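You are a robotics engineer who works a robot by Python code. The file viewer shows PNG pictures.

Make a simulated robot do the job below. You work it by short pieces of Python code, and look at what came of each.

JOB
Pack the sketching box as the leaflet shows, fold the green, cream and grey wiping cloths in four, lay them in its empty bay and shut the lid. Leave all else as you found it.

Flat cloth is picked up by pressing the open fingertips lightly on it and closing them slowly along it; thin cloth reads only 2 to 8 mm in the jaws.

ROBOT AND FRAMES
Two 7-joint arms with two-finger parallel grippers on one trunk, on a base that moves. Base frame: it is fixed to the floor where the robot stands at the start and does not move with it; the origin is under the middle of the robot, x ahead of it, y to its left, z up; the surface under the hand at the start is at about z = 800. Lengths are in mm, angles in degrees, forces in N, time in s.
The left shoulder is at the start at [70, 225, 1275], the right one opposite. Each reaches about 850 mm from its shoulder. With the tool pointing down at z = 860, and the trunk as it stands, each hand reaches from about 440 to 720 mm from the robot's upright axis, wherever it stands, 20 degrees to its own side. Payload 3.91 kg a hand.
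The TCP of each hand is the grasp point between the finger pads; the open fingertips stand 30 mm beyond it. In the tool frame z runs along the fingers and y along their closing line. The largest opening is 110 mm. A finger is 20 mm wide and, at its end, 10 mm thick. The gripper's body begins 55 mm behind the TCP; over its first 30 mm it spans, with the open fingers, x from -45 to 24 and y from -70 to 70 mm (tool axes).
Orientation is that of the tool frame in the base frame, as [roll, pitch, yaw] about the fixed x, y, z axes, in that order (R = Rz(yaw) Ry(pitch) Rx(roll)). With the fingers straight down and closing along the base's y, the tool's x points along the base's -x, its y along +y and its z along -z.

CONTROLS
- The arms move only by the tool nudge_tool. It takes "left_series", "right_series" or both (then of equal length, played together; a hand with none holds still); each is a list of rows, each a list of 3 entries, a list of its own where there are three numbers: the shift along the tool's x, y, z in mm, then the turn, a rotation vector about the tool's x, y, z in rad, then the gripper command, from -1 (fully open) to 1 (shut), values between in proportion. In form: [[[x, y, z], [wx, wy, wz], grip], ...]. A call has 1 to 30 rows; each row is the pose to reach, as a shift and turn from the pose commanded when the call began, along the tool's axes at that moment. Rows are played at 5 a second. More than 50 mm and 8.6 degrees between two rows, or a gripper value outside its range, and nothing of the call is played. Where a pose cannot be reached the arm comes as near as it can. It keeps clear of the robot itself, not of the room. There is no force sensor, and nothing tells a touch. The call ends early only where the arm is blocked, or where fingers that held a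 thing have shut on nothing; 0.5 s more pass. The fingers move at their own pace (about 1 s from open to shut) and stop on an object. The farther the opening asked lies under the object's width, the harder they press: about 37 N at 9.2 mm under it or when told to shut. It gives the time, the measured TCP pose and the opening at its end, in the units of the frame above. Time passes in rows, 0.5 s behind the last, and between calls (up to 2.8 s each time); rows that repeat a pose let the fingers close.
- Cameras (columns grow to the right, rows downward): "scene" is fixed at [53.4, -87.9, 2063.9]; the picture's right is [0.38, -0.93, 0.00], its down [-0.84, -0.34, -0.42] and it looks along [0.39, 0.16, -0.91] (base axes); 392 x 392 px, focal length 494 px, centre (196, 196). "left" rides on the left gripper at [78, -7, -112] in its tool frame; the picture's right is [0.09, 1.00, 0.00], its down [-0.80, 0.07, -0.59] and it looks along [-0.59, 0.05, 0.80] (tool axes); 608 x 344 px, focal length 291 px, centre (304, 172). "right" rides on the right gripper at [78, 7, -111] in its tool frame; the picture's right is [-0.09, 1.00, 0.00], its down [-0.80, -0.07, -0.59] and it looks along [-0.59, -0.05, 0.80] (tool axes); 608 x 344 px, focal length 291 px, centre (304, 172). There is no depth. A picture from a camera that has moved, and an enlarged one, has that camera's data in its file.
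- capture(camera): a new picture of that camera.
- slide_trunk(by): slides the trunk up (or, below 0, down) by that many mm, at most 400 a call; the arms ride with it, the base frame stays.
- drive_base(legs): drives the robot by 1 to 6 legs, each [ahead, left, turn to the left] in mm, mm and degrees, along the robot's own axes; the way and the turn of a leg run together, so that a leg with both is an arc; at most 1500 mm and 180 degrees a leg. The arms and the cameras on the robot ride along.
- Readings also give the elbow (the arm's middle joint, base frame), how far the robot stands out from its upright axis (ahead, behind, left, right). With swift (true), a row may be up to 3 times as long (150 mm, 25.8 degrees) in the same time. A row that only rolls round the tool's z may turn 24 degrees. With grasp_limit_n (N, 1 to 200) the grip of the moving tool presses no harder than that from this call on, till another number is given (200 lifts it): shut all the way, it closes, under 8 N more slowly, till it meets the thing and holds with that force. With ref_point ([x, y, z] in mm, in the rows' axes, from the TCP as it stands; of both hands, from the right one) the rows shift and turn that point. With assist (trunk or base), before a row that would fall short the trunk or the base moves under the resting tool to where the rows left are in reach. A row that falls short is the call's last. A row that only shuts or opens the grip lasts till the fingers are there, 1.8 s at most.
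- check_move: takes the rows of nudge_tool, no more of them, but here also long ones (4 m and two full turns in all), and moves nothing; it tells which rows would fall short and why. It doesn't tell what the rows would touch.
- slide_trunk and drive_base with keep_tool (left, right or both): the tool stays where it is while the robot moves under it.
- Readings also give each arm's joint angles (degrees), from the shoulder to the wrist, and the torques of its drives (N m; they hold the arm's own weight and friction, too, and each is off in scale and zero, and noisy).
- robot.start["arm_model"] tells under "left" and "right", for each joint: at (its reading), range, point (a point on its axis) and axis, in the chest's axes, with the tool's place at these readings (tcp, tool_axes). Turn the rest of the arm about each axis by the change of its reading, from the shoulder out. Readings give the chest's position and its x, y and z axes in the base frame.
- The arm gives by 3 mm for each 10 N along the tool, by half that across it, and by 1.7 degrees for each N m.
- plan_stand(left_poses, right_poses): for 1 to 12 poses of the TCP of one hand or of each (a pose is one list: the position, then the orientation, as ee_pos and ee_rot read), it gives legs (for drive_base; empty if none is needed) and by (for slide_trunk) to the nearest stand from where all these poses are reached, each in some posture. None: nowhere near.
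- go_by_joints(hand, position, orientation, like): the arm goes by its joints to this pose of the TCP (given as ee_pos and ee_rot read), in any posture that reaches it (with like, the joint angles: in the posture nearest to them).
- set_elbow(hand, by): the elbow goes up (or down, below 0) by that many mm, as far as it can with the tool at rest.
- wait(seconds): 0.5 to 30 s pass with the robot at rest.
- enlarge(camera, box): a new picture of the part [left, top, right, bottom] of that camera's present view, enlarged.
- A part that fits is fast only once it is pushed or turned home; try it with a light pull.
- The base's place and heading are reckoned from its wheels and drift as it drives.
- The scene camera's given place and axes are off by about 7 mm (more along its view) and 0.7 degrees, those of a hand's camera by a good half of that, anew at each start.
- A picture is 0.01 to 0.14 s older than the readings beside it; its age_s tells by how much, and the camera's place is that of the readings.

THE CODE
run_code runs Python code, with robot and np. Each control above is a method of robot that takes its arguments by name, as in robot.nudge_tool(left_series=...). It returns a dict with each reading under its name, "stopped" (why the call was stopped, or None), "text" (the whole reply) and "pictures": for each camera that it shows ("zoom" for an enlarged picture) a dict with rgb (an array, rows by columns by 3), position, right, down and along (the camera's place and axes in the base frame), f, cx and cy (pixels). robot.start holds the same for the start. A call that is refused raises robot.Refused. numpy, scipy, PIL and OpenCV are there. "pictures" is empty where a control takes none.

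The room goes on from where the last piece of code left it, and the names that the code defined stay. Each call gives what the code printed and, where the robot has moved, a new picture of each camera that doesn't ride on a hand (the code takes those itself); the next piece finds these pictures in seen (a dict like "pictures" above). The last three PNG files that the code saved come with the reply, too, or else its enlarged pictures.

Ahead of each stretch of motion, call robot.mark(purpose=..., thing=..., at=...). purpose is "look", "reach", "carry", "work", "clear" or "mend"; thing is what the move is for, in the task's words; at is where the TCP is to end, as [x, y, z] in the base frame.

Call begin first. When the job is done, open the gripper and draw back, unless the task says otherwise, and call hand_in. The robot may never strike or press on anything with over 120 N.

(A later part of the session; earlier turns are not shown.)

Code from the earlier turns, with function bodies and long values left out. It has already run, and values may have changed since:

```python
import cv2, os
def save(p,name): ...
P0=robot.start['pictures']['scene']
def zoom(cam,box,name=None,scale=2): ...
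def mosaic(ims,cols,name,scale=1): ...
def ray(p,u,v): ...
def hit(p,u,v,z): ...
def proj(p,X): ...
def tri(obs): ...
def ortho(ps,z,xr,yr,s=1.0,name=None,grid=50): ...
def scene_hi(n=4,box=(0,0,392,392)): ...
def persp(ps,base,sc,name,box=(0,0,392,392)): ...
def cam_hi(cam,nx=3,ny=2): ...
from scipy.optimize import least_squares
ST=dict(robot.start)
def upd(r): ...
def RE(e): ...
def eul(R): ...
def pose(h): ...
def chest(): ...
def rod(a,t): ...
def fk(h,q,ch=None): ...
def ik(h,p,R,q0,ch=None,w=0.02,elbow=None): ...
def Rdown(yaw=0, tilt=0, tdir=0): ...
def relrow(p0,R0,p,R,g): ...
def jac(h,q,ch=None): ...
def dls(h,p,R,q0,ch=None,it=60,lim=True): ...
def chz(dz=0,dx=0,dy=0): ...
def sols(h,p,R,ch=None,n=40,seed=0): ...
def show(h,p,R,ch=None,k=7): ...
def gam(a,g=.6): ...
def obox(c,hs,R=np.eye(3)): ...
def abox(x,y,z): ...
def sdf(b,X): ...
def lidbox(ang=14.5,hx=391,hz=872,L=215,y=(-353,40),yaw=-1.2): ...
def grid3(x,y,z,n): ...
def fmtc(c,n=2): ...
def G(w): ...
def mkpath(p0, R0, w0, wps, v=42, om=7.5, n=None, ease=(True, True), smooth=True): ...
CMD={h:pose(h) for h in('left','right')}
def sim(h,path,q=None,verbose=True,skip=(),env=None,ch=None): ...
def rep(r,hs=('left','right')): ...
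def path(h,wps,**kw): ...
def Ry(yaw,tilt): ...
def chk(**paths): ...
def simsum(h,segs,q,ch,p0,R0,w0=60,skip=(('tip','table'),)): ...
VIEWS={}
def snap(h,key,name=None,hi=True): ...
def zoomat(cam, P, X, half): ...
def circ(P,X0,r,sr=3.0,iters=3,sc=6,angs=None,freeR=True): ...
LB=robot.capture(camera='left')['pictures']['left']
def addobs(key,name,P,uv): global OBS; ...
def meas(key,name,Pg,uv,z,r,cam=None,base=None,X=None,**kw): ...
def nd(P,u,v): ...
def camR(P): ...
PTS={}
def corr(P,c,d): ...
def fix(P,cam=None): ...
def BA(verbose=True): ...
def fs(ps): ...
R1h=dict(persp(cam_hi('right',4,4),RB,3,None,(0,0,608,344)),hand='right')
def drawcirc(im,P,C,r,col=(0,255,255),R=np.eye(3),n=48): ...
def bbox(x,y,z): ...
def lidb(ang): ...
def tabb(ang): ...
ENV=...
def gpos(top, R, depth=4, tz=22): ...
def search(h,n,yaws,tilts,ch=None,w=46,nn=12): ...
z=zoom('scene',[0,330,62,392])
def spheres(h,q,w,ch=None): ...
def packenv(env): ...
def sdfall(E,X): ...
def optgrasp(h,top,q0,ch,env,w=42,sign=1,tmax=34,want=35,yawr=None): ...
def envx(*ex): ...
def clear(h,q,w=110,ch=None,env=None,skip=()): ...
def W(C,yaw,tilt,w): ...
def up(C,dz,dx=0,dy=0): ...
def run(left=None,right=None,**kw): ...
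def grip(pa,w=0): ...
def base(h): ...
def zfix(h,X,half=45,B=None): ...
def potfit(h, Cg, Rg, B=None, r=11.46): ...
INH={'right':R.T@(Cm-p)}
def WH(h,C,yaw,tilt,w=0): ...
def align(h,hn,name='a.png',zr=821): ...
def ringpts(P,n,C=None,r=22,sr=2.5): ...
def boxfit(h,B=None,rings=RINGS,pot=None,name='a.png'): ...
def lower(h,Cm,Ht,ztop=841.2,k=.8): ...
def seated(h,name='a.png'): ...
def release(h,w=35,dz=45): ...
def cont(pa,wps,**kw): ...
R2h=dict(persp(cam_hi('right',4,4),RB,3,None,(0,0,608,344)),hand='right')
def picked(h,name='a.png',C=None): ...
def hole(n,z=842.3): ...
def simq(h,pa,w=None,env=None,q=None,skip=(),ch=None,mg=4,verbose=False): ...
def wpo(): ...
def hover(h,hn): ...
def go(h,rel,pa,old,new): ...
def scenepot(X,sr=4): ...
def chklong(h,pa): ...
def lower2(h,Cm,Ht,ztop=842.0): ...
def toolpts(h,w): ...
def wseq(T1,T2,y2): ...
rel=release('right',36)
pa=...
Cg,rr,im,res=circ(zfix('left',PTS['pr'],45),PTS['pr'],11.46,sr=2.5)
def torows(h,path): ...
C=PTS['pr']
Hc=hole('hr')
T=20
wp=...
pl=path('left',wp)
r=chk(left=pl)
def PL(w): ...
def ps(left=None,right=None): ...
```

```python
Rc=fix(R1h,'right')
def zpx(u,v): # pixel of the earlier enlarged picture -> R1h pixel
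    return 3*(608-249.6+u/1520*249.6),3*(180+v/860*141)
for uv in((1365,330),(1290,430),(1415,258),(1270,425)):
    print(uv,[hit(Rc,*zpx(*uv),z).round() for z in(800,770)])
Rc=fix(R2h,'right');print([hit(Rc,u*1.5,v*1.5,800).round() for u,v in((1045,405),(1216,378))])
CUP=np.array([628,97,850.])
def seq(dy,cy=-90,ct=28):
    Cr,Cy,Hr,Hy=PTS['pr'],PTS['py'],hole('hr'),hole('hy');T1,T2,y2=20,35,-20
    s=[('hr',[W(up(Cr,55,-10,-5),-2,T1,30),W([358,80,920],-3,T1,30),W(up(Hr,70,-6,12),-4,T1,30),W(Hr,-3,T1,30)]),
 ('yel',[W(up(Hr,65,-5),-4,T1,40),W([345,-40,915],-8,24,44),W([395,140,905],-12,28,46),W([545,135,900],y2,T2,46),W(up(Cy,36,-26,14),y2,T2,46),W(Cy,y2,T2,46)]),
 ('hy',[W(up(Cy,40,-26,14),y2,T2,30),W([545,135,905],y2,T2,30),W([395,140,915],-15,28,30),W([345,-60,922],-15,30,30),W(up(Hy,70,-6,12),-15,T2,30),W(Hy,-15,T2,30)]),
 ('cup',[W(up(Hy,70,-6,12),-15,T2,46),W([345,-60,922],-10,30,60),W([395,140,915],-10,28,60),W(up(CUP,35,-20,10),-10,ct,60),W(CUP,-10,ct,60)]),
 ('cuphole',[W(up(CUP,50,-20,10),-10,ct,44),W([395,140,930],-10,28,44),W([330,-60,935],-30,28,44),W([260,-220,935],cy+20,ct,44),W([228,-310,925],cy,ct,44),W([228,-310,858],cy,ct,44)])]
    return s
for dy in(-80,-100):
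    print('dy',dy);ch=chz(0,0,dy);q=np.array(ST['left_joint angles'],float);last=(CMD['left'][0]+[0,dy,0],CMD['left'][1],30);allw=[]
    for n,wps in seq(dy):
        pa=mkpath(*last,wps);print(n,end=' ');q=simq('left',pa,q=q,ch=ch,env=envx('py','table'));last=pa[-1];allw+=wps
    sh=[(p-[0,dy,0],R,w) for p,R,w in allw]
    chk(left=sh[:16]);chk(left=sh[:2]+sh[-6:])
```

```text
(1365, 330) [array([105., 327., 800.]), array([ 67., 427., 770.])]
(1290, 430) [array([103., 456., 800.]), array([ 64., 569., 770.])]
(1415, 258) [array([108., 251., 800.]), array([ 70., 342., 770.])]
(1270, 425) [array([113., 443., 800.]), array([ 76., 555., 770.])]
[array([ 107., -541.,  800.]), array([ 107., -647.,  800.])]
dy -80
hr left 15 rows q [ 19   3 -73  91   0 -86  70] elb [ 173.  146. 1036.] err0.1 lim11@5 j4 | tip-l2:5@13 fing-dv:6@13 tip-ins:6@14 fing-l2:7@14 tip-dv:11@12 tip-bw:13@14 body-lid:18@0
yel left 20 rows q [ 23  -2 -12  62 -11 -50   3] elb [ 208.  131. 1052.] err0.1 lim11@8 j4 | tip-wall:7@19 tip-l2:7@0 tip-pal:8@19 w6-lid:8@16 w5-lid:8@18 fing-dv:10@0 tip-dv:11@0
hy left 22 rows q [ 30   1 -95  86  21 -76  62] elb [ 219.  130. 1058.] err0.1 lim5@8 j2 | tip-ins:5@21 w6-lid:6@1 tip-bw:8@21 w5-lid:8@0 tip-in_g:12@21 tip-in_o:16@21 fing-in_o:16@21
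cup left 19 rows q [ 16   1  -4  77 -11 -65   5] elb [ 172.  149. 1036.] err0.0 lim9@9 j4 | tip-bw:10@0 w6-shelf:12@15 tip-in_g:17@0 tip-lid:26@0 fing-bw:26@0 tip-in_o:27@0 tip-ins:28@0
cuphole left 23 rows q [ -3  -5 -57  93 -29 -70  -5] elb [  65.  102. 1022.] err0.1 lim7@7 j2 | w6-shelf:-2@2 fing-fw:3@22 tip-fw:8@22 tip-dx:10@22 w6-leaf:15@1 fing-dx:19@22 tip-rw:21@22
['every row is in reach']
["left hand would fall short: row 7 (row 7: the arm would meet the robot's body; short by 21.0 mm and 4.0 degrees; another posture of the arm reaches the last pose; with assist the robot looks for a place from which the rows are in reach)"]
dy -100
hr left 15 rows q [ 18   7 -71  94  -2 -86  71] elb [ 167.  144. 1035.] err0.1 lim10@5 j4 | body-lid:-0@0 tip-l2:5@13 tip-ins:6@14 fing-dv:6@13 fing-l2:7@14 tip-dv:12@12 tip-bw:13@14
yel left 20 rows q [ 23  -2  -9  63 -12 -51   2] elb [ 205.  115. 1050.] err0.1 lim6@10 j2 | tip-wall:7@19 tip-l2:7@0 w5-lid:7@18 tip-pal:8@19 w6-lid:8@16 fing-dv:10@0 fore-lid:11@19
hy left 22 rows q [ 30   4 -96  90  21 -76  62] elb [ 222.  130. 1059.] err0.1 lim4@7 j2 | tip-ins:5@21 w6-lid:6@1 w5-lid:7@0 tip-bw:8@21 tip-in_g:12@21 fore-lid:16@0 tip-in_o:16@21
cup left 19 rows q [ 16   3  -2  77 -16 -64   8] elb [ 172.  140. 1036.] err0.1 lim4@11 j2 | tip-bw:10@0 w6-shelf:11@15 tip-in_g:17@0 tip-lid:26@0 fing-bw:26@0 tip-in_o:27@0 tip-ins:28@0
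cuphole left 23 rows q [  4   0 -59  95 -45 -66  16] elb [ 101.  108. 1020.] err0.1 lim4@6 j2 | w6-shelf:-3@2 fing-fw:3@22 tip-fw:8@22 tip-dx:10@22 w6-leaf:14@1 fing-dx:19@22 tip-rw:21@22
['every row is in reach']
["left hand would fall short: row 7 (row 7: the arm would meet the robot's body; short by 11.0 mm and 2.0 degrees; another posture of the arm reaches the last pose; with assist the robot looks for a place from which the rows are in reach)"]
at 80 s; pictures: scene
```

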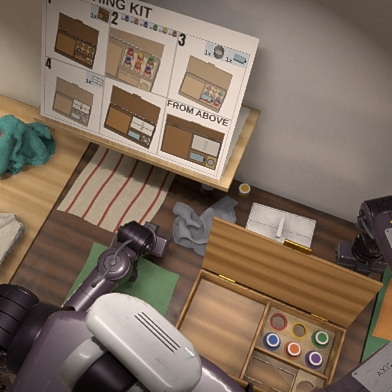

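```python
q=np.array(ST['right_joint angles'],float)
for dy in(-30,-60,-90): q=simq('right',[(*CMD['right'],62)],q=q,ch=chz(0,0,dy))
C=PTS['pr']
pl=path('left',[WH('left',up(C,55,-15,-3),-1,T),WH('left',[358,155,918],-3,T)]);simq('left',pl,30);r=chk(left=pl)
assert 'every row' in r['text']
robot.mark(purpose='carry',thing='red paint pot',at=WH('left',Hc,-3,T)[0].round().tolist())
run(left=pl)
r=upd(robot.drive_base(legs=[[0,-90,0]],keep_tool='right'));print(r['text'])
for h in CMD: CMD[h]=pose(h)
```

```text
right 1 rows q [  86   34 -117   66  -71   12  -70] elb [ 327. -408. 1292.] err0.0 lim13@0 j5 | w6-lid:24@0 body-lid:30@0 roll-lid:41@0 tip-bottle:45@0 cam-wall:48@0 tip-bcap:57@0 w5-lid:67@0
right 1 rows q [  85   32 -115   67  -72   11  -67] elb [ 334. -426. 1290.] err0.0 lim12@0 j5 | w6-lid:25@0 body-lid:30@0 roll-lid:41@0 tip-bottle:45@0 cam-wall:48@0 tip-bcap:57@0 w5-lid:67@0
right 1 rows q [  85   29 -114   67  -72   11  -63] elb [ 341. -441. 1288.] err0.0 lim12@0 j5 | w6-lid:26@0 body-lid:30@0 roll-lid:41@0 tip-bottle:45@0 cam-wall:48@0 tip-bcap:57@0 w5-lid:66@0
left 5 rows q [-25  20 -21 133   7 -85  18] elb [ -31.  321. 1052.] err0.0 lim11@4 j4 | tip-table:38@0 fing-table:63@0 body-lid:74@2 body-lw:89@0 body-bw:89@0 w6-shelf:102@1 w6-lid:110@0
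['every row is in reach']
t 81.1 stopped None
left [348.4, 156.8, 934.2] [179.9, 19.9, 177.3] w 29.4 q [-26  20 -20 134   7 -84  19] elb [-37.0, 321.0, 1055.0] err [-1.7  1.4  0.2]
t: 83.4
left_ee_pos: [349.5, 66.2, 934.9]
left_ee_rot: [180.0, 19.8, 176.9]
left_width: 29.4
left_joint angles: [-25.9, 19.0, -19.6, 133.7, 6.4, -84.4, 17.7]
left_joint torques: [1.87, -0.43, 2.71, 8.45, 0.19, 0.25, 0.09]
left_elbow: [-38.0, 226.0, 1054.0]
right_ee_pos: [520.1, -320.4, 902.6]
right_ee_rot: [180.0, 10.0, 12.9]
right_width: 62.4
right_joint angles: [85.0, 29.2, -113.5, 68.3, -72.9, 9.7, -62.7]
right_joint torques: [18.3, 0.63, 7.75, -0.01, -0.35, 0.05, 0.05]
right_elbow: [340.0, -445.0, 1288.0]
trunk travel left (down, up): [-814.0, 126.0]
robot x, y, heading: [-2.7, -90.0, 0.1]
stands out: [640.0, 260.0, 380.0, 440.0]
chest position: [4.7, -91.4, 1319.2]
chest axes: [[1.0, 0.0006, -0.0033], [-0.0006, 1.0, 0.0009], [0.0033, -0.0009, 1.0]]
at 83 s; pictures: scene
```

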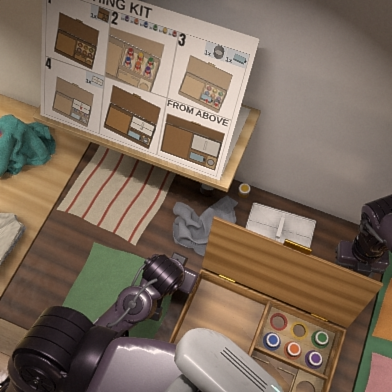

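```python
V=snap('right','R5');snap('left','L2','l.png')
def ecc(Pa,Pb,z,xr,yr,s=3):
    a=ortho(Pa,z,xr,yr,s,grid=0);b=ortho(Pb,z,xr,yr,s,grid=0)
    g=lambda im:cv2.GaussianBlur(np.log(im.astype(np.float32).mean(2)+8),(0,0),1.5)
    M=np.eye(2,3,dtype=np.float32);c,M=cv2.findTransformECC(g(a),g(b),M,cv2.MOTION_EUCLIDEAN,(3,200,1e-6))
    ctr=np.array([a.shape[1]/2,a.shape[0]/2,1]);d=M@ctr-ctr[:2]
    return c,np.array([-d[1]/s,-d[0]/s]).round(2),round(-np.degrees(np.arctan2(M[1,0],M[0,0])),2)
print(ecc(fix(VIEWS['R4']),fix(V),824,(455,545),(-360,-280)))
print(ecc(fix(VIEWS['R4']),fix(V),800,(420,520),(-470,-400)))
```

```text
(0.9835082197535991, array([0.53, 0.91]), np.float32(0.18))
(0.9924431844966926, array([0.28, 0.87]), np.float32(0.18))
at 83 s; pictures: l.png
```

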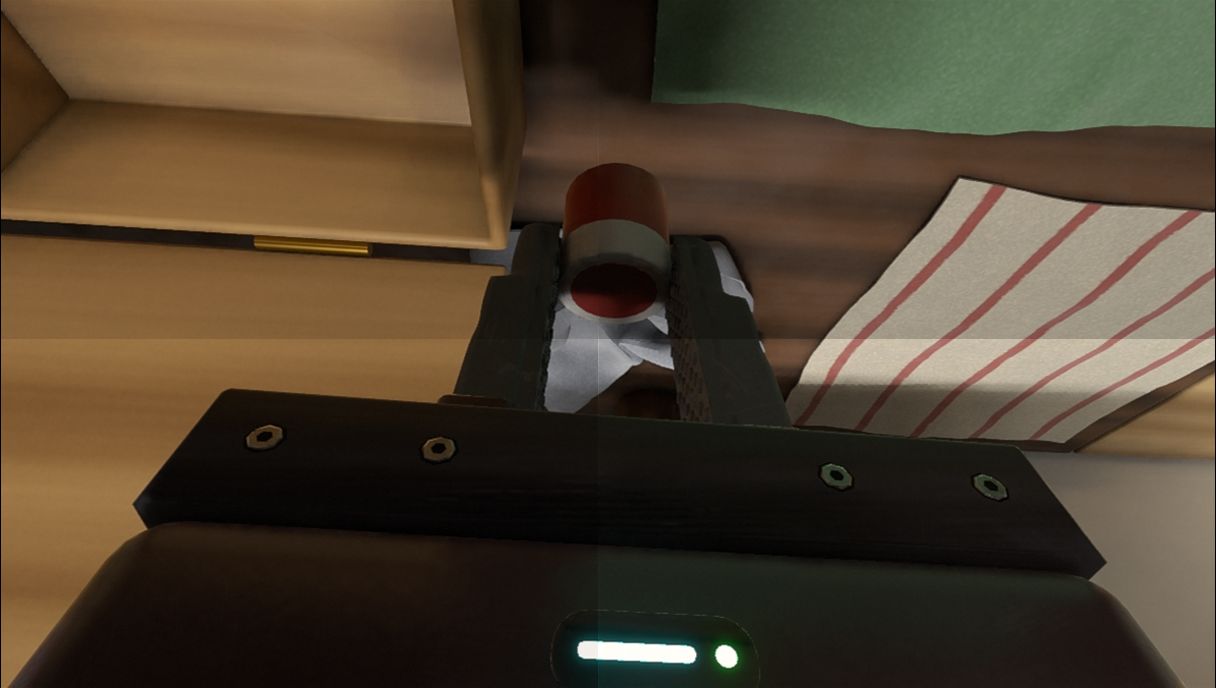

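```python
wp=[WH('left',c,y,t) for c,y,t in(([345,-60,920],-4,T),(up(Hc,70,-6,14),-4,T),(up(Hc,22),-2,T))]
pl=path('left',wp);simq('left',pl,30);r=chk(left=pl)
assert 'every row' in r['text']
run(left=pl);Cm,Ht=hover('left','hr')
```

```text
left 9 rows q [ 18   5 -73  96   7 -90  64] elb [ 171.  143. 1035.] err0.1 lim11@0 j4 | tip-l2:6@8 fing-dv:10@8 tip-dv:11@7 tip-bw:14@8 fing-bw:26@8 tip-ins:28@8 tip-lid:28@7
['every row is in reach']
t 85.5 stopped None
left [349.6, -200.0, 880.1] [-179.8, 20.3, 177.9] w 29.4 q [ 18   6 -74  97   7 -90  65] elb [171.0, 147.0, 1036.0] err [-0.4  0.4 -0.2]
box offset [0.98 0.46 0.85 0.01] {'hy': 95, 'hr': 66} res 0.07
pot [ 357.43 -200.29  864.69] in tool [-2.01  0.06 17.17] ring-pot [  1.47   0.06 -42.84]
at 86 s; pictures: scene, a.png
```

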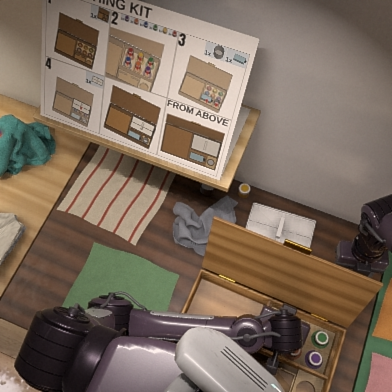

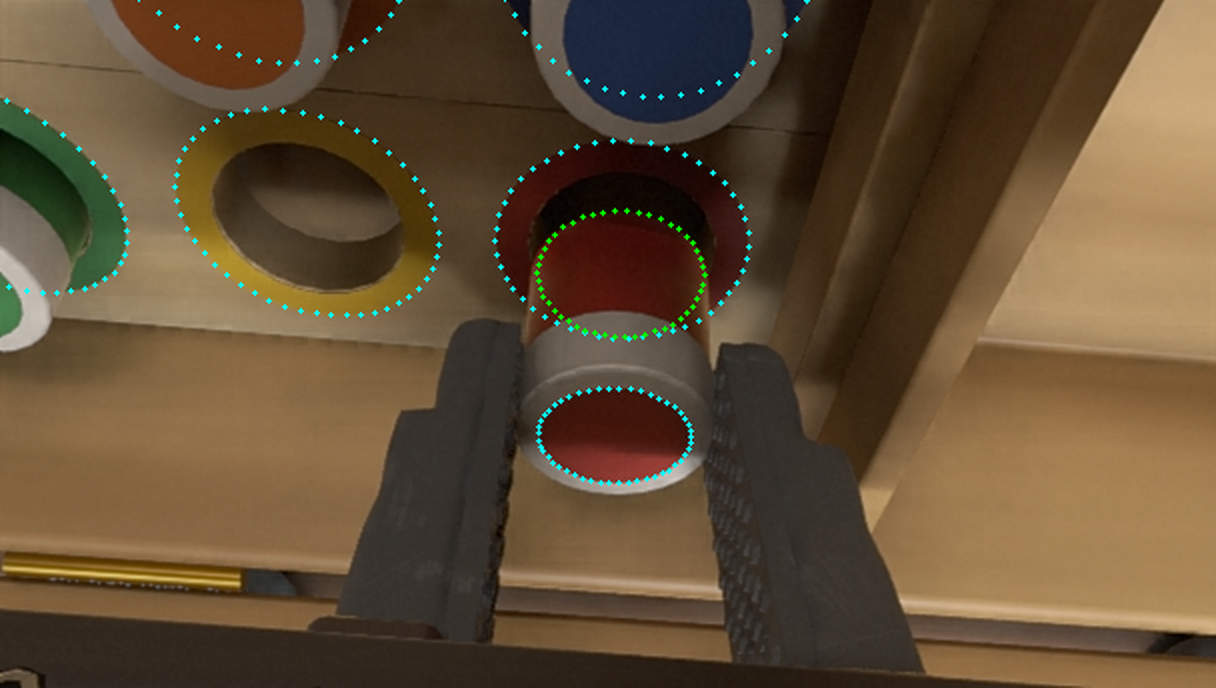

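```python
lower2('left',Cm,Ht,842.7);seated('left')
ENV['in_r']=obox([*PTS['hr'][:2],825],[14,14,17])
ENV['cup']=obox([628,97,826],[22,22,26]);ENV['grey']=abox((455,600),(15,170),(800,835))
C=PTS['py'];rel=release('left',36)
pl=cont(rel,[W([345,-110,905],-5,22,48),W([352,50,910],-8,26,48),W([410,150,905],-10,30,48),W([510,140,895],-15,34,48)],ease=(False,True))
q=simq('left',pl,env=envx('in_r'),verbose=True);r=chk(left=pl)
pl2=mkpath(*pl[-1],[W(up(C,45,-55,38),-22,35,46),W(up(C,20,-14,6),-22,35,46),W(C,-22,35,46)]);simq('left',pl2,q=q,env=envx('py'),verbose=True);
```

```text
t 86.4 stopped None
left [350.7, -200.1, 873.8] [-179.9, 20.3, 177.9] w 29.4 q [ 18   6 -74  96   7 -89  65] elb [170.0, 146.0, 1036.0] err [-0.3  0.3 -0.5]
left over [0.37 0.16]
t 87.5 stopped None
left [351.2, -200.5, 859.1] [-179.9, 20.1, 177.9] w 29.4 q [ 18   6 -74  93   7 -87  65] elb [168.0, 145.0, 1035.0] err [-0.1 -0.3  0.8]
pot [ 359.52 -200.53  843.2 ] in tool [-2.34  0.3  17.79] was [-1.97 -0.01 17.78]
0 [ 351 -200  859] q [ 18   5 -73  92   7 -87  64] e0 elb [ 169  143 1035] tip-l2:2 fing-dv:4 tip-ins:7
1 [ 351 -200  868] q [ 18   5 -73  94   7 -88  64] e0 elb [ 170  143 1035] tip-l2:2 fing-dv:4 tip-dv:9
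2 [ 351 -200  903] q [ 19   5 -72  99   7 -93  63] e0 elb [ 174  141 1036] tip-dv:11 tip-bw:16 tip-lid:26
3 [ 343 -163  913] q [ 17  12 -71 107   6 -94  62] e0 elb [ 164  179 1036] tip-dv:20 tip-bw:28 tip-lid:36
4 [ 337 -125  920] q [ 14  19 -69 115   6 -93  60] e0 elb [ 149  216 1040] tip-dv:21 tip-bw:37 tip-lid:43
5 [337 -86 923] q [ 10  26 -65 121   6 -90  57] e0 elb [ 129  251 1047] tip-bw:39 tip-lid:44 tip-dv:44
6 [338 -47 924] q [  4  32 -59 126   6 -87  52] e0 elb [ 100  281 1057] tip-lw:38 tip-bw:40 tip-lid:43
7 [339  -7 925] q [ -6  36 -49 130   6 -82  45] e0 elb [  60  300 1067] tip-lw:25 tip-bw:40 tip-lid:42
8 [341  32 926] q [-19  34 -34 133   4 -77  35] e0 elb [   4  295 1073] tip-lw:27 tip-bw:44 tip-lid:47
9 [346  71 926] q [-32  23 -16 134  -5 -72  24] e0 elb [ -59  247 1072] tip-lw:28 tip-bw:43 tip-lid:45
10 [359 108 924] q [-35   4   1 133 -21 -70  15] e0 elb [ -82  158 1062] tip-lw:54 tip-lid:56 tip-bw:58
11 [379 141 922] q [-28 -11  16 130 -36 -70   8] e0 elb [ -51   84 1050] body-lid:69 tip-lid:80 tip-grey:81
12 [415 152 918] q [-20 -13  21 123 -41 -70   6] e0 elb [ -10   74 1037] tip-grey:60 body-lid:61 fing-grey:87
13 [454 150 914] q [-13 -11  20 117 -40 -69   5] e0 elb [  22   86 1027] tip-grey:48 body-lid:57 fing-grey:71
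14 [483 146 911] q [ -9  -9  18 112 -38 -68   4] e0 elb [  45   97 1022] tip-grey:45 body-lid:58 fing-grey:67
15 [498 143 909] q [ -7  -7  17 109 -37 -67   4] e0 elb [  56  103 1021] tip-grey:44 body-lid:58 w6-shelf:65
left 16 rows q [ -7  -7  17 109 -37 -67   4] elb [  56.  103. 1021.] err0.1 lim10@12 j2 | tip-l2:2@0 fing-dv:4@0 tip-ins:7@0 fing-l2:8@0 tip-dv:9@0 tip-bw:13@1 fing-bw:21@1
['every row is in reach']
0 [513 127 909] q [ -5  -6  13 106 -33 -67   4] e0 elb [  66  111 1020] tip-grey:43 body-lid:46 w6-shelf:53
1 [542 100 906] q [  0  -3   7 101 -28 -66   3] e0 elb [  89  122 1019] body-lid:32 w6-shelf:38 tip-grey:41
2 [571  73 901] q [  5  -2   2  94 -25 -64   3] e0 elb [ 116  127 1022] w6-lid:18 body-lid:24 tip-cup:24
3 [600  47 894] q [ 10  -2  -2  86 -22 -62   2] e0 elb [ 145  127 1028] w6-lid:5 tip-cup:11 tip-grey:28
4 [628  23 880] q [ 16  -2  -6  77 -17 -58   2] e0 elb [ 175  126 1037] w6-lid:15 w5-lid:23 tip-cup:23
5 [648  11 862] q [ 21  -2  -8  68 -14 -53   1] e0 elb [ 197  123 1046] w5-lid:13 tip-wall:14 body-wall:19
6 [657   8 848] q [ 23  -2  -9  63 -13 -51   1] e0 elb [ 207  121 1051] tip-wall:6 tip-pal:8 body-wall:10
left 7 rows q [ 23  -2  -9  63 -13 -51   1] elb [ 207.  121. 1051.] err0.1 lim17@0 j2 | w6-lid:5@3 tip-wall:6@6 tip-pal:8@6 body-wall:10@6 tip-cup:11@3 w5-lid:13@5 fore-lid:17@6
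at 87 s; pictures: scene, a.png
```

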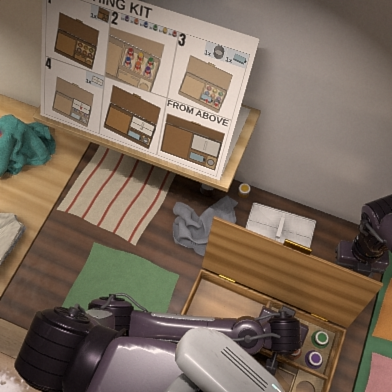

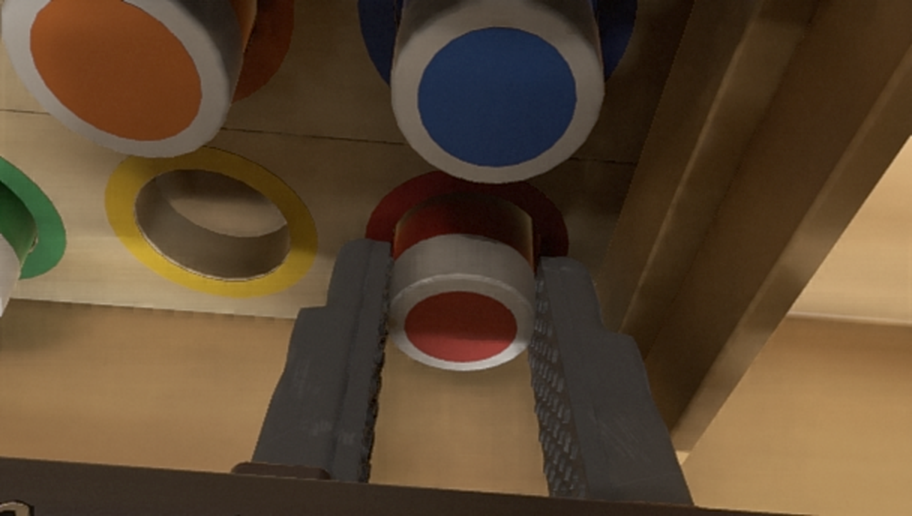

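```python
pl=cont(rel,[W([345,-110,905],-8,21,48),W([356,45,910],-18,22,48),W([415,135,905],-25,24,48),W([520,135,895],-30,29,48)],ease=(False,True))
q=simq('left',pl,env=envx('in_r'));r=chk(left=pl)
assert 'every row' in r['text']
go('left',rel,pl,'red paint pot','yellow paint pot')
V=snap('left','L3','l.png');LB=base('left')
L3h=dict(persp(cam_hi('left',4,4),LB,3,None,(0,0,608,344)),hand='left')
z=zfix('left',CUP,60,LB);mosaic([gam(z['rgb'],.55)],1,'a.png',2);ZC=z
S2=scene_hi();H2=fix(persp(S2,P0,3,'p.png'),'scene')
```

```text
left 16 rows q [  10  -19   13  101   60  -88 -104] elb [ 142.   43. 1042.] err79.6 lim4@11 j2 | w6-shelf:2@15 tip-l2:2@0 fing-dv:4@0 tip-ins:7@0 fing-l2:8@0 tip-dv:9@0 tip-bw:13@1
["left hand would fall short: row 11, 12, 13, 14, 15, 16 (row 11: the arm would meet the robot's body; short by 24.0 mm and 1.0 degrees; another posture of the arm reaches the last pose; with assist the robot looks for a place from which the rows are in reach)"]
Traceback (most recent call last):
  File "code54", line 4, in <module>
    assert 'every row' in r['text']
           ^^^^^^^^^^^^^^^^^^^^^^^^
AssertionError
at 87 s; pictures: scene
```

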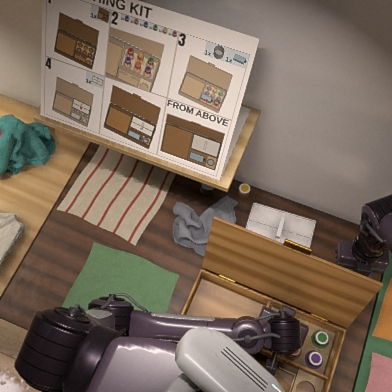

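```python
for a,b,c,d in(((-3,20),(0,20),(-3,22),(-18,29)),((-3,20),(5,19),(3,20),(-15,28)),((-5,22),(-8,26),(-10,28),(-15,32))):
    pl=cont(rel,[W([345,-110,905],*a,48),W([358,45,910],*b,48),W([420,125,905],*c,48),W([520,125,893],*d,48)],ease=(False,True))
    q=simq('left',pl,env=envx('in_r'),skip=(('tip','l2'),('fing','dv'),('tip','ins'),('fing','l2'),('tip','dv'),('tip','bw')));r=chk(left=pl)
    pl2=mkpath(*pl[-1],[W(up(C,55,-50,50),-30,34,46),W(up(C,22,-10,10),-25,35,46),W(C,-22,35,46)]);simq('left',pl2,q=q,env=envx('py'));chk(left=pl+pl2)
```

```text
left 15 rows q [ -2 -15  15 107 -15 -76 -22] elb [  79.   66. 1027.] err0.1 lim8@14 j2 | fing-bw:21@1 fing-in_b:24@0 fing-in_o:25@0 tip-in_b:25@0 tip-lw:26@7 tip-lid:26@2 tip-table:28@0
['every row is in reach']
left 7 rows q [ 22 -11   2  63  -3 -52 -20] elb [ 199.   78. 1053.] err0.0 lim9@0 j2 | fore-lid:-6@6 w5-lid:-3@6 tip-wall:6@6 tip-pal:8@6 body-wall:10@6 fing-wall:17@6 tip-table:18@6
['every row is in reach']
left 15 rows q [ -3 -12  11 107 -11 -76 -19] elb [  75.   79. 1024.] err0.1 lim11@14 j2 | fing-bw:21@1 fing-in_b:24@0 fing-in_o:25@0 tip-in_b:25@0 tip-lid:26@2 tip-lw:26@7 body-lid:27@10
['every row is in reach']
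left 7 rows q [ 22 -11   2  63  -3 -52 -20] elb [ 199.   78. 1053.] err0.0 lim9@2 j2 | fore-lid:-6@6 w5-lid:-3@6 tip-wall:6@6 tip-pal:8@6 body-wall:10@6 fing-wall:17@6 tip-table:18@6
['every row is in reach']
left 15 rows q [ -5  -7  13 107 -30 -70   1] elb [  65.  105. 1020.] err0.1 lim11@8 j4 | fing-bw:21@1 fing-in_b:24@0 tip-lw:25@7 fing-in_o:25@0 tip-in_b:25@0 tip-lid:26@2 tip-table:28@0
['every row is in reach']
left 7 rows q [ 23  -4  -7  63 -11 -51  -3] elb [ 205.  113. 1051.] err0.1 lim16@0 j2 | tip-wall:6@6 tip-pal:8@6 body-wall:10@6 w5-lid:11@6 fore-lid:13@6 fing-wall:17@6 tip-table:18@6
['every row is in reach']
at 87 s; pictures: scene
```

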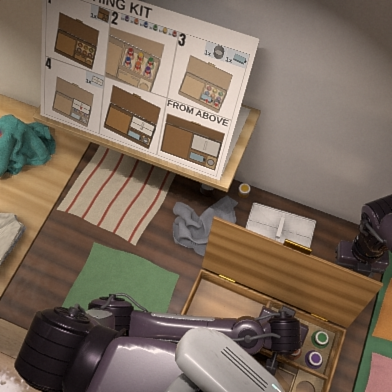

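```python
go('left',rel,pl,'red paint pot','yellow paint pot')
V=snap('left','L3','l.png');LB=base('left')
L3h=dict(persp(cam_hi('left',4,4),LB,3,None,(0,0,608,344)),hand='left')
z=zfix('left',CUP,60,LB);mosaic([gam(z['rgb'],.55)],1,'a.png',2);ZC=z
S2=scene_hi();H2=fix(persp(S2,P0,3,'p.png'),'scene')
```

```text
t 89.0 stopped None
left [350.9, -199.9, 903.7] [-180.0, 20.1, 177.9] w 36.3 q [ 19   5 -72 100   7 -93  63] elb [173.0, 144.0, 1037.0] err [-0.4  0.3  0.4]
t 91.9 stopped None
left [508.6, 128.2, 907.9] [179.8, 31.9, 164.9] w 48.5 q [ -5  -3  12 107 -36 -69   9] elb [63.0, 123.0, 1019.0] err [-0.1  0.2  0.2]
at 92 s; pictures: scene, l.png, a.png, p.png
```

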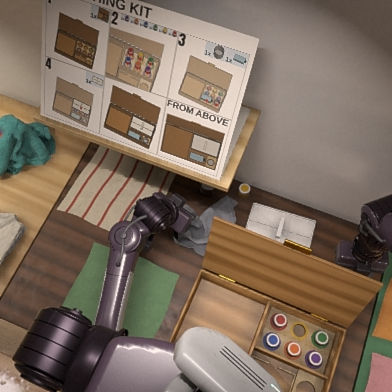

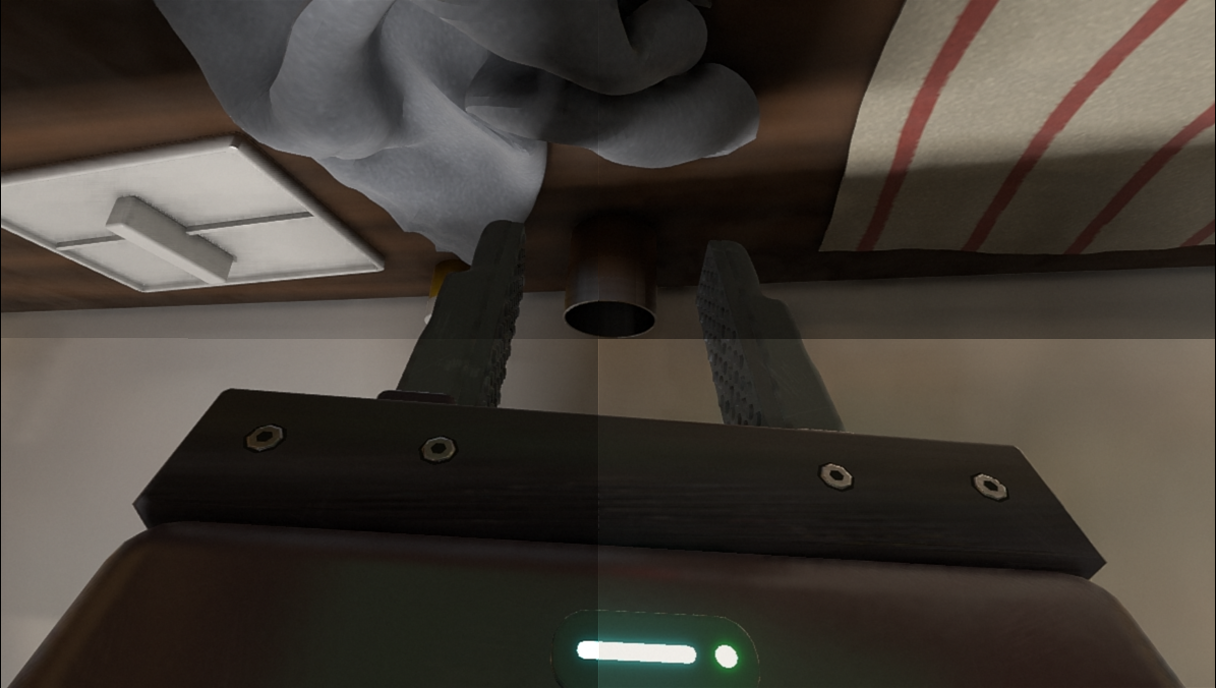

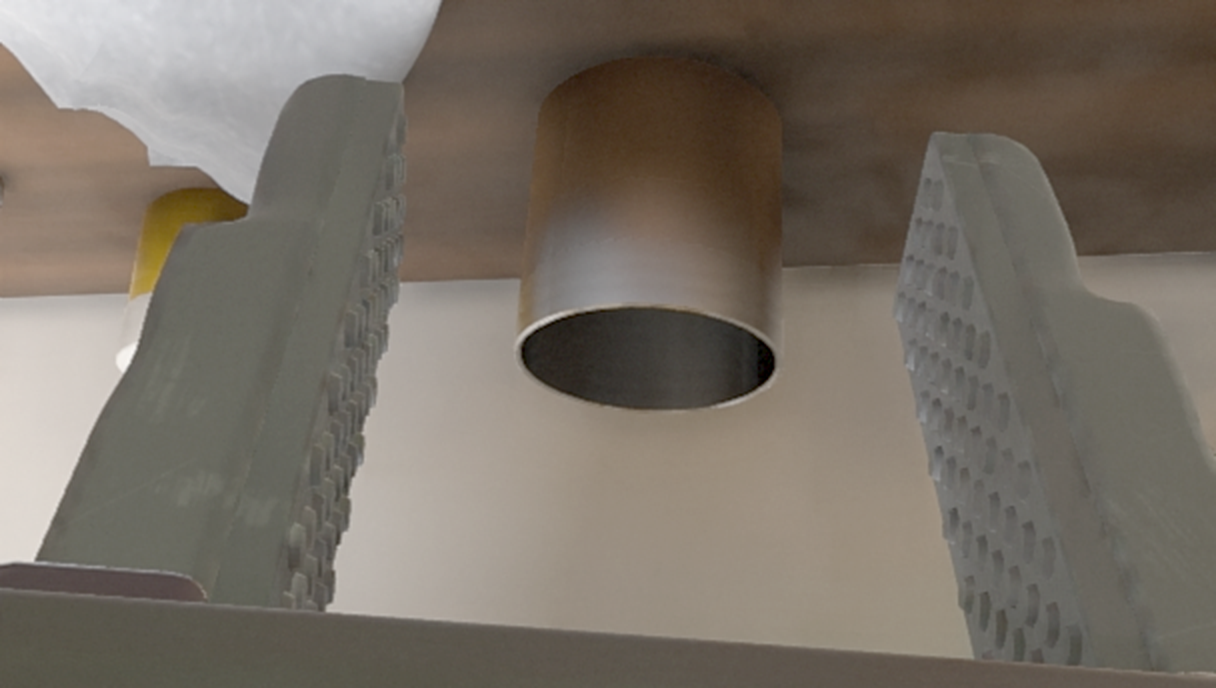

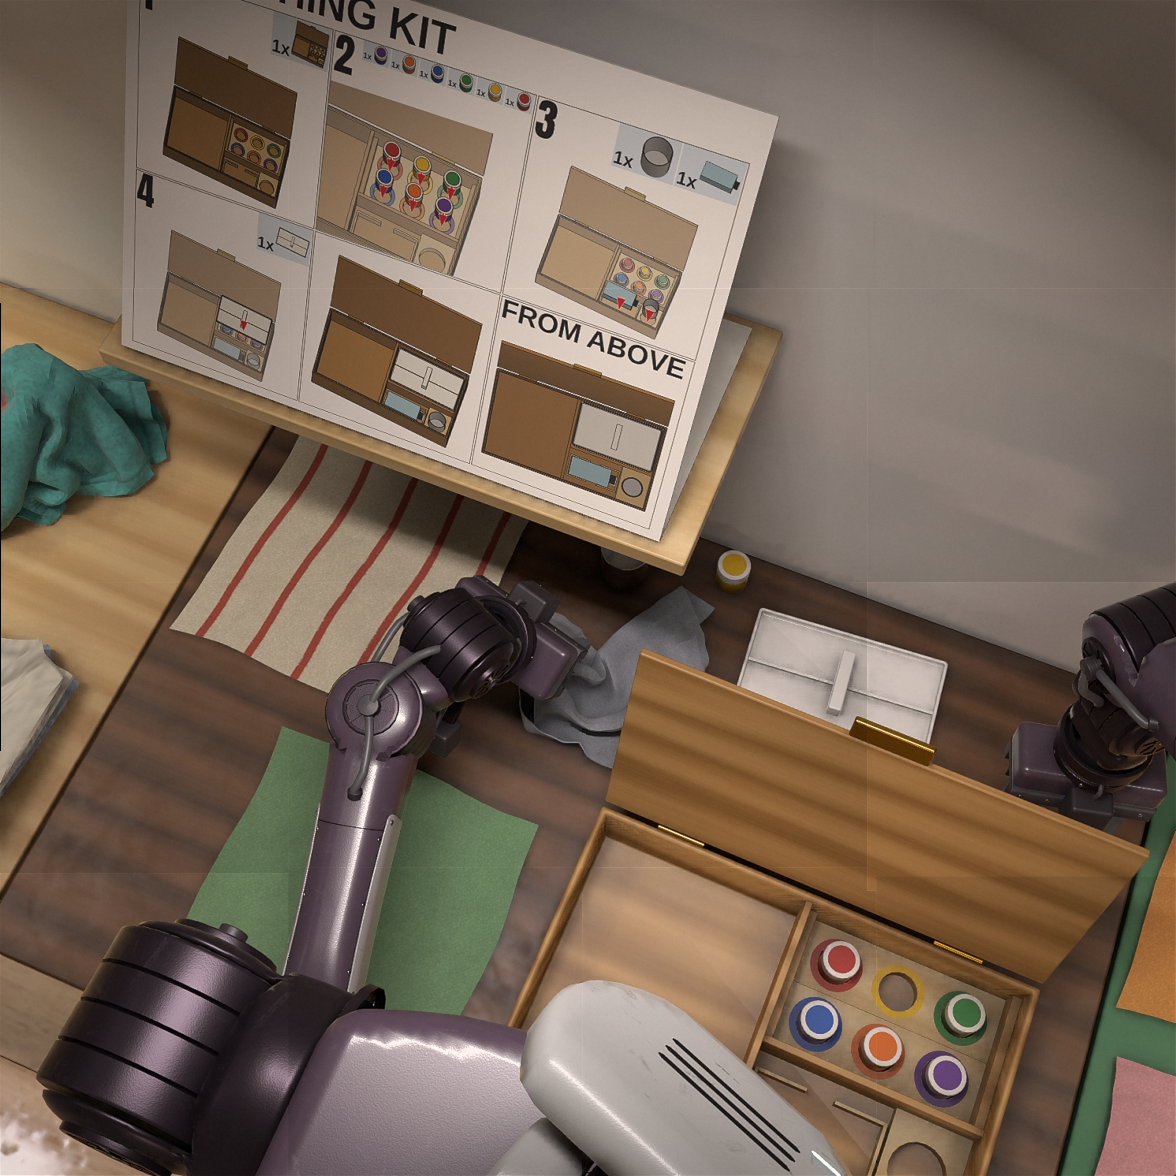

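```python
def cupfit(P,rim,bot,x0,sc=2):
    def f(x):
        e=[np.linalg.norm(hit(P,u/sc,v/sc,x[3])[:2]-x[:2])-x[2] for u,v in rim]+[np.linalg.norm(hit(P,u/sc,v/sc,800.3)[:2]-x[:2])-x[2] for u,v in bot]
        return e
    s=least_squares(f,x0);return s.x,np.round(s.fun,2)
x,e=cupfit(ZC,[(516,353),(781,365),(648,303),(655,411),(560,316),(740,322),(560,393),(745,398)],[(660,56),(590,68),(730,73),(545,97),(777,108)],[628,97,21,850]);print(x.round(2),e);CUPX=x
print('wall',[hit(ZC,u/2,v/2,800).round() for u,v in((30,297),(450,282),(850,266),(1200,253))])
Lc=fix(L3h,'left');print('yellow bottom',hit(ZC,195/2,187/2,800).round(1),PTS['py'].round(1))
ENV['cup']=obox([x[0],x[1],(800+x[3])/2],[x[2],x[2],(x[3]-800)/2])
for wps in([W(up(C,58,-52,50),-29,34,46),W(up(C,24,-10,10),-25,35,44),W(C,-22,35,44)],):
    pl2=path('left',wps);simq('left',pl2,env=envx('py'),verbose=True);chk(left=pl2)
```

```text
[642.61 100.99  22.58 846.48] [ 0.24  0.09  0.31  0.01 -0.5   0.16  0.02  0.02  0.56 -0.19 -0.32 -0.09 -0.31]
wall [array([700., -56., 800.]), array([701.,  44., 800.]), array([700., 132., 800.]), array([700., 202., 800.])]
yellow bottom [655.3   4.7 800. ] [668.2   3.2 834.3]
0 [526 117 908] q [ -1  -2  10 103 -35 -68   9] e0 elb [  84  128 1019] w6-shelf:37 body-lid:42 tip-grey:42
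1 [558  96 907] q [  5  -2   8  96 -36 -67   7] e0 elb [ 116  128 1022] w6-shelf:24 body-lid:38 w6-leaf:40
2 [588  73 907] q [ 11  -2   6  89 -36 -66   5] e0 elb [ 147  128 1028] w6-shelf:24 tip-cup:32 w6-lid:32
3 [617  49 903] q [ 16  -2   2  81 -33 -63   4] e0 elb [ 173  130 1036] w6-lid:25 w5-shelf:25 tip-cup:27
4 [639  27 883] q [ 20  -1  -5  73 -24 -57   3] e0 elb [ 191  133 1043] tip-wall:22 body-wall:23 tip-cup:28
5 [652  13 862] q [ 22  -1  -9  66 -18 -53   3] e0 elb [ 203  130 1049] tip-wall:10 body-wall:13 fing-wall:21
6 [657   8 848] q [ 23  -1 -11  62 -15 -50   3] e0 elb [ 209  128 1052] tip-wall:6 tip-pal:8 body-wall:10
left 7 rows q [ 23  -1 -11  62 -15 -50   3] elb [ 209.  128. 1052.] err0.1 lim21@0 j2 | tip-wall:6@6 tip-pal:8@6 body-wall:10@6 w5-lid:16@6 fing-wall:18@6 tip-table:18@6 fore-lid:20@6
['every row is in reach']
at 92 s; pictures: scene
```

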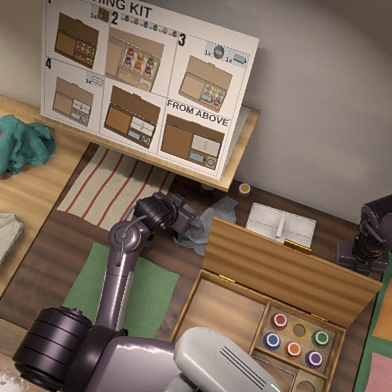

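```python
ENV['wall']=abox((699,800),(-1200,1200),(700,2000))
DR=np.array([.7,.7,0]);C=PTS['py']+DR;T=35
pl=path('left',[W(up(C,58,-52,50),-29,34,46),W(up(C,24,-10,10),-25,35,44),W(C,-22,T,44)])
run(left=grip(pl));Cm=picked('left',C=C)
ENV.pop('py');Hc=hole('hy')+DR
wp=[WH('left',c,y,t) for c,y,t in((up(C,30,-12,12),-25,35),(up(C,58,-52,50),-29,34),([520,128,900],-17,32),([420,122,912],-10,28),([358,45,918],-8,27),([345,-110,920],-10,29),(up(Hc,66,-8,14),-12,33),(up(Hc,22),-12,T))]
pl=path('left',wp);simq('left',pl,30,verbose=True);r=chk(left=pl)
```

```text
t 95.0 stopped None
left [657.3, 9.2, 848.2] [-179.9, 34.9, 158.2] w 29.4 q [ 23  -1 -10  64 -15 -51   3] elb [204.0, 126.0, 1050.0] err [ 0.1  0.6 -0.2]
pot [667.56   4.81 835.8 ] exp [668.9    3.87 834.33] in tool [-2.06 -0.24 16.56] 0.1
0 [651  16 868] q [ 22  -1  -8  68 -19 -54   3] e0 elb [ 202  130 1047] tip-wall:14 body-wall:15 w5-lid:25
1 [630  38 894] q [ 18  -1  -1  77 -28 -60   3] e0 elb [ 184  132 1039] w6-lid:27 w5-shelf:27 tip-cup:28
2 [602  64 906] q [ 13  -2   5  85 -37 -65   4] e0 elb [ 162  128 1032] w6-shelf:26 tip-cup:29 w6-lid:31
3 [573  93 909] q [  8  -3   9  92 -39 -67   6] e0 elb [ 134  127 1025] w6-shelf:21 w6-leaf:35 tip-cup:43
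4 [543 120 911] q [  3  -4  14  99 -41 -69   8] e0 elb [ 107  122 1021] w6-shelf:26 w6-leaf:43 tip-grey:45
5 [505 131 913] q [ -4  -5  15 108 -41 -70  10] e0 elb [  71  117 1019] w6-shelf:46 tip-grey:48 body-lid:48
6 [465 130 919] q [-11  -6  14 115 -40 -72  12] e0 elb [  34  110 1022] body-lid:39 tip-grey:53 w6-shelf:73
7 [425 126 924] q [-19  -5  12 123 -38 -74  15] e0 elb [  -6  112 1030] body-lid:33 tip-grey:61 fing-lid:71
8 [388 112 928] q [-27   1   5 129 -31 -73  20] e0 elb [ -47  143 1043] body-lid:46 tip-lid:59 fing-lid:60
9 [363  80 930] q [-30  17  -9 133 -17 -72  28] e0 elb [ -56  222 1061] tip-lid:40 tip-lw:43 tip-bw:49
10 [348  43 932] q [-22  33 -28 134  -2 -75  37] e0 elb [  -7  293 1075] tip-lw:32 tip-lid:41 tip-bw:45
11 [342   3 933] q [ -6  40 -49 132   5 -78  47] e0 elb [  62  320 1080] tip-lw:32 tip-lid:41 tip-bw:46
12 [338 -38 933] q [  9  39 -65 129   8 -83  55] e0 elb [ 119  312 1079] tip-lid:44 tip-lw:45 tip-bw:48
13 [336 -78 933] q [ 18  33 -75 125   8 -86  61] e0 elb [ 159  285 1072] tip-lid:45 tip-bw:49 fing-lid:63
14 [ 335 -119  933] q [ 24  26 -80 120   7 -89  65] e0 elb [ 187  252 1066] tip-dv:37 tip-lid:45 tip-bw:49
15 [ 336 -159  932] q [ 28  19 -84 114   7 -90  68] e0 elb [ 209  216 1063] tip-dv:36 tip-lid:43 tip-bw:47
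16 [ 337 -199  929] q [ 30  12 -87 108   7 -90  70] e0 elb [ 223  179 1062] tip-dv:34 tip-lid:40 tip-bw:44
17 [ 339 -239  920] q [ 32   5 -90 100   8 -88  72] e0 elb [ 234  143 1065] tip-lid:34 tip-bw:35 tip-in_r:48
18 [ 344 -249  893] q [ 34   3 -93  94   9 -84  75] e0 elb [ 238  133 1068] tip-bw:11 tip-lid:22 tip-in_r:23
19 [ 347 -251  877] q [ 34   2 -95  91   9 -81  76] e0 elb [ 239  129 1068] tip-bw:7 tip-in_r:15 tip-in_g:17
left 20 rows q [ 34   2 -95  91   9 -81  76] elb [ 239.  129. 1068.] err0.1 lim10@10 j4 | tip-bw:7@19 tip-wall:14@0 body-wall:15@0 tip-in_r:15@19 tip-in_g:17@19 w6-shelf:21@3 tip-lid:22@18
['every row is in reach']
at 95 s; pictures: scene, a.png
```

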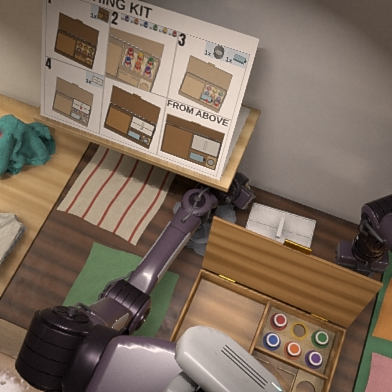

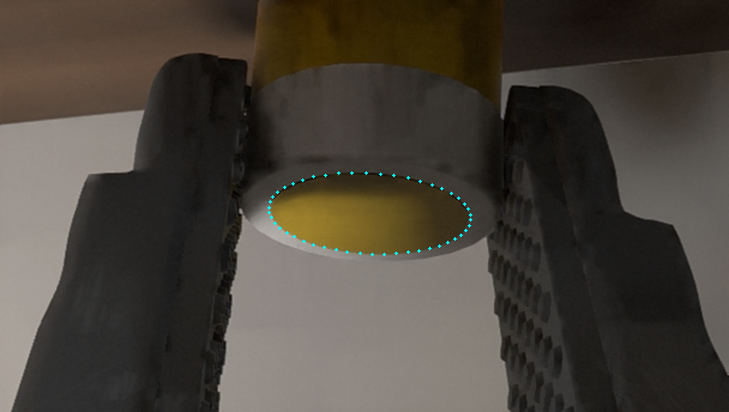

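```python
p,R=pose('left');o=fix(base('left'),'left')['position'];Cy=o+(Cm-o)*(835.1-o[2])/(Cm[2]-o[2]);INH['left']=R.T@(Cy-p);print(Cy,INH['left'])
wp=[WH('left',c,y,t) for c,y,t in((up(C,30,-12,12),-25,35),(up(C,58,-52,50),-29,34),([520,128,900],-17,32),([420,122,912],-10,28),([358,45,918],-8,27),([345,-110,920],-10,29),(up(Hc,66,-10,14),-10,33),(up(Hc,22),-8,T))]
pl=path('left',wp);r=chk(left=pl);assert 'every row' in r['text']
robot.mark(purpose='carry',thing='yellow paint pot',at=WH('left',Hc,-8,T)[0].round().tolist())
run(left=pl);Cm,Ht=hover('left','hy');p,R=pose('left');print('by grip',(p+R@INH['left']).round(2),Ht.round(2))
```

```text
[669.0907307    4.30926569 835.1       ] [-2.97313353 -0.13078162 18.04699381]
['every row is in reach']
t 99.5 stopped None
left [345.3, -251.7, 877.3] [-179.9, 34.8, 171.9] w 29.4 q [ 34   2 -96  90   8 -84  81] elb [239.0, 124.0, 1070.0] err [ 0.4  0.3 -0.1]
box offset [1.35 0.29 0.96 0.  ] {'hy': 50} res 0.04
pot [ 356.89 -253.38  864.68] in tool [-2.42 -0.   17.05] ring-pot [  1.29  -0.93 -42.72]
by grip [ 357.89 -253.66  864.18] [ 358.18 -254.32  821.96]
at 100 s; pictures: scene, a.png
```

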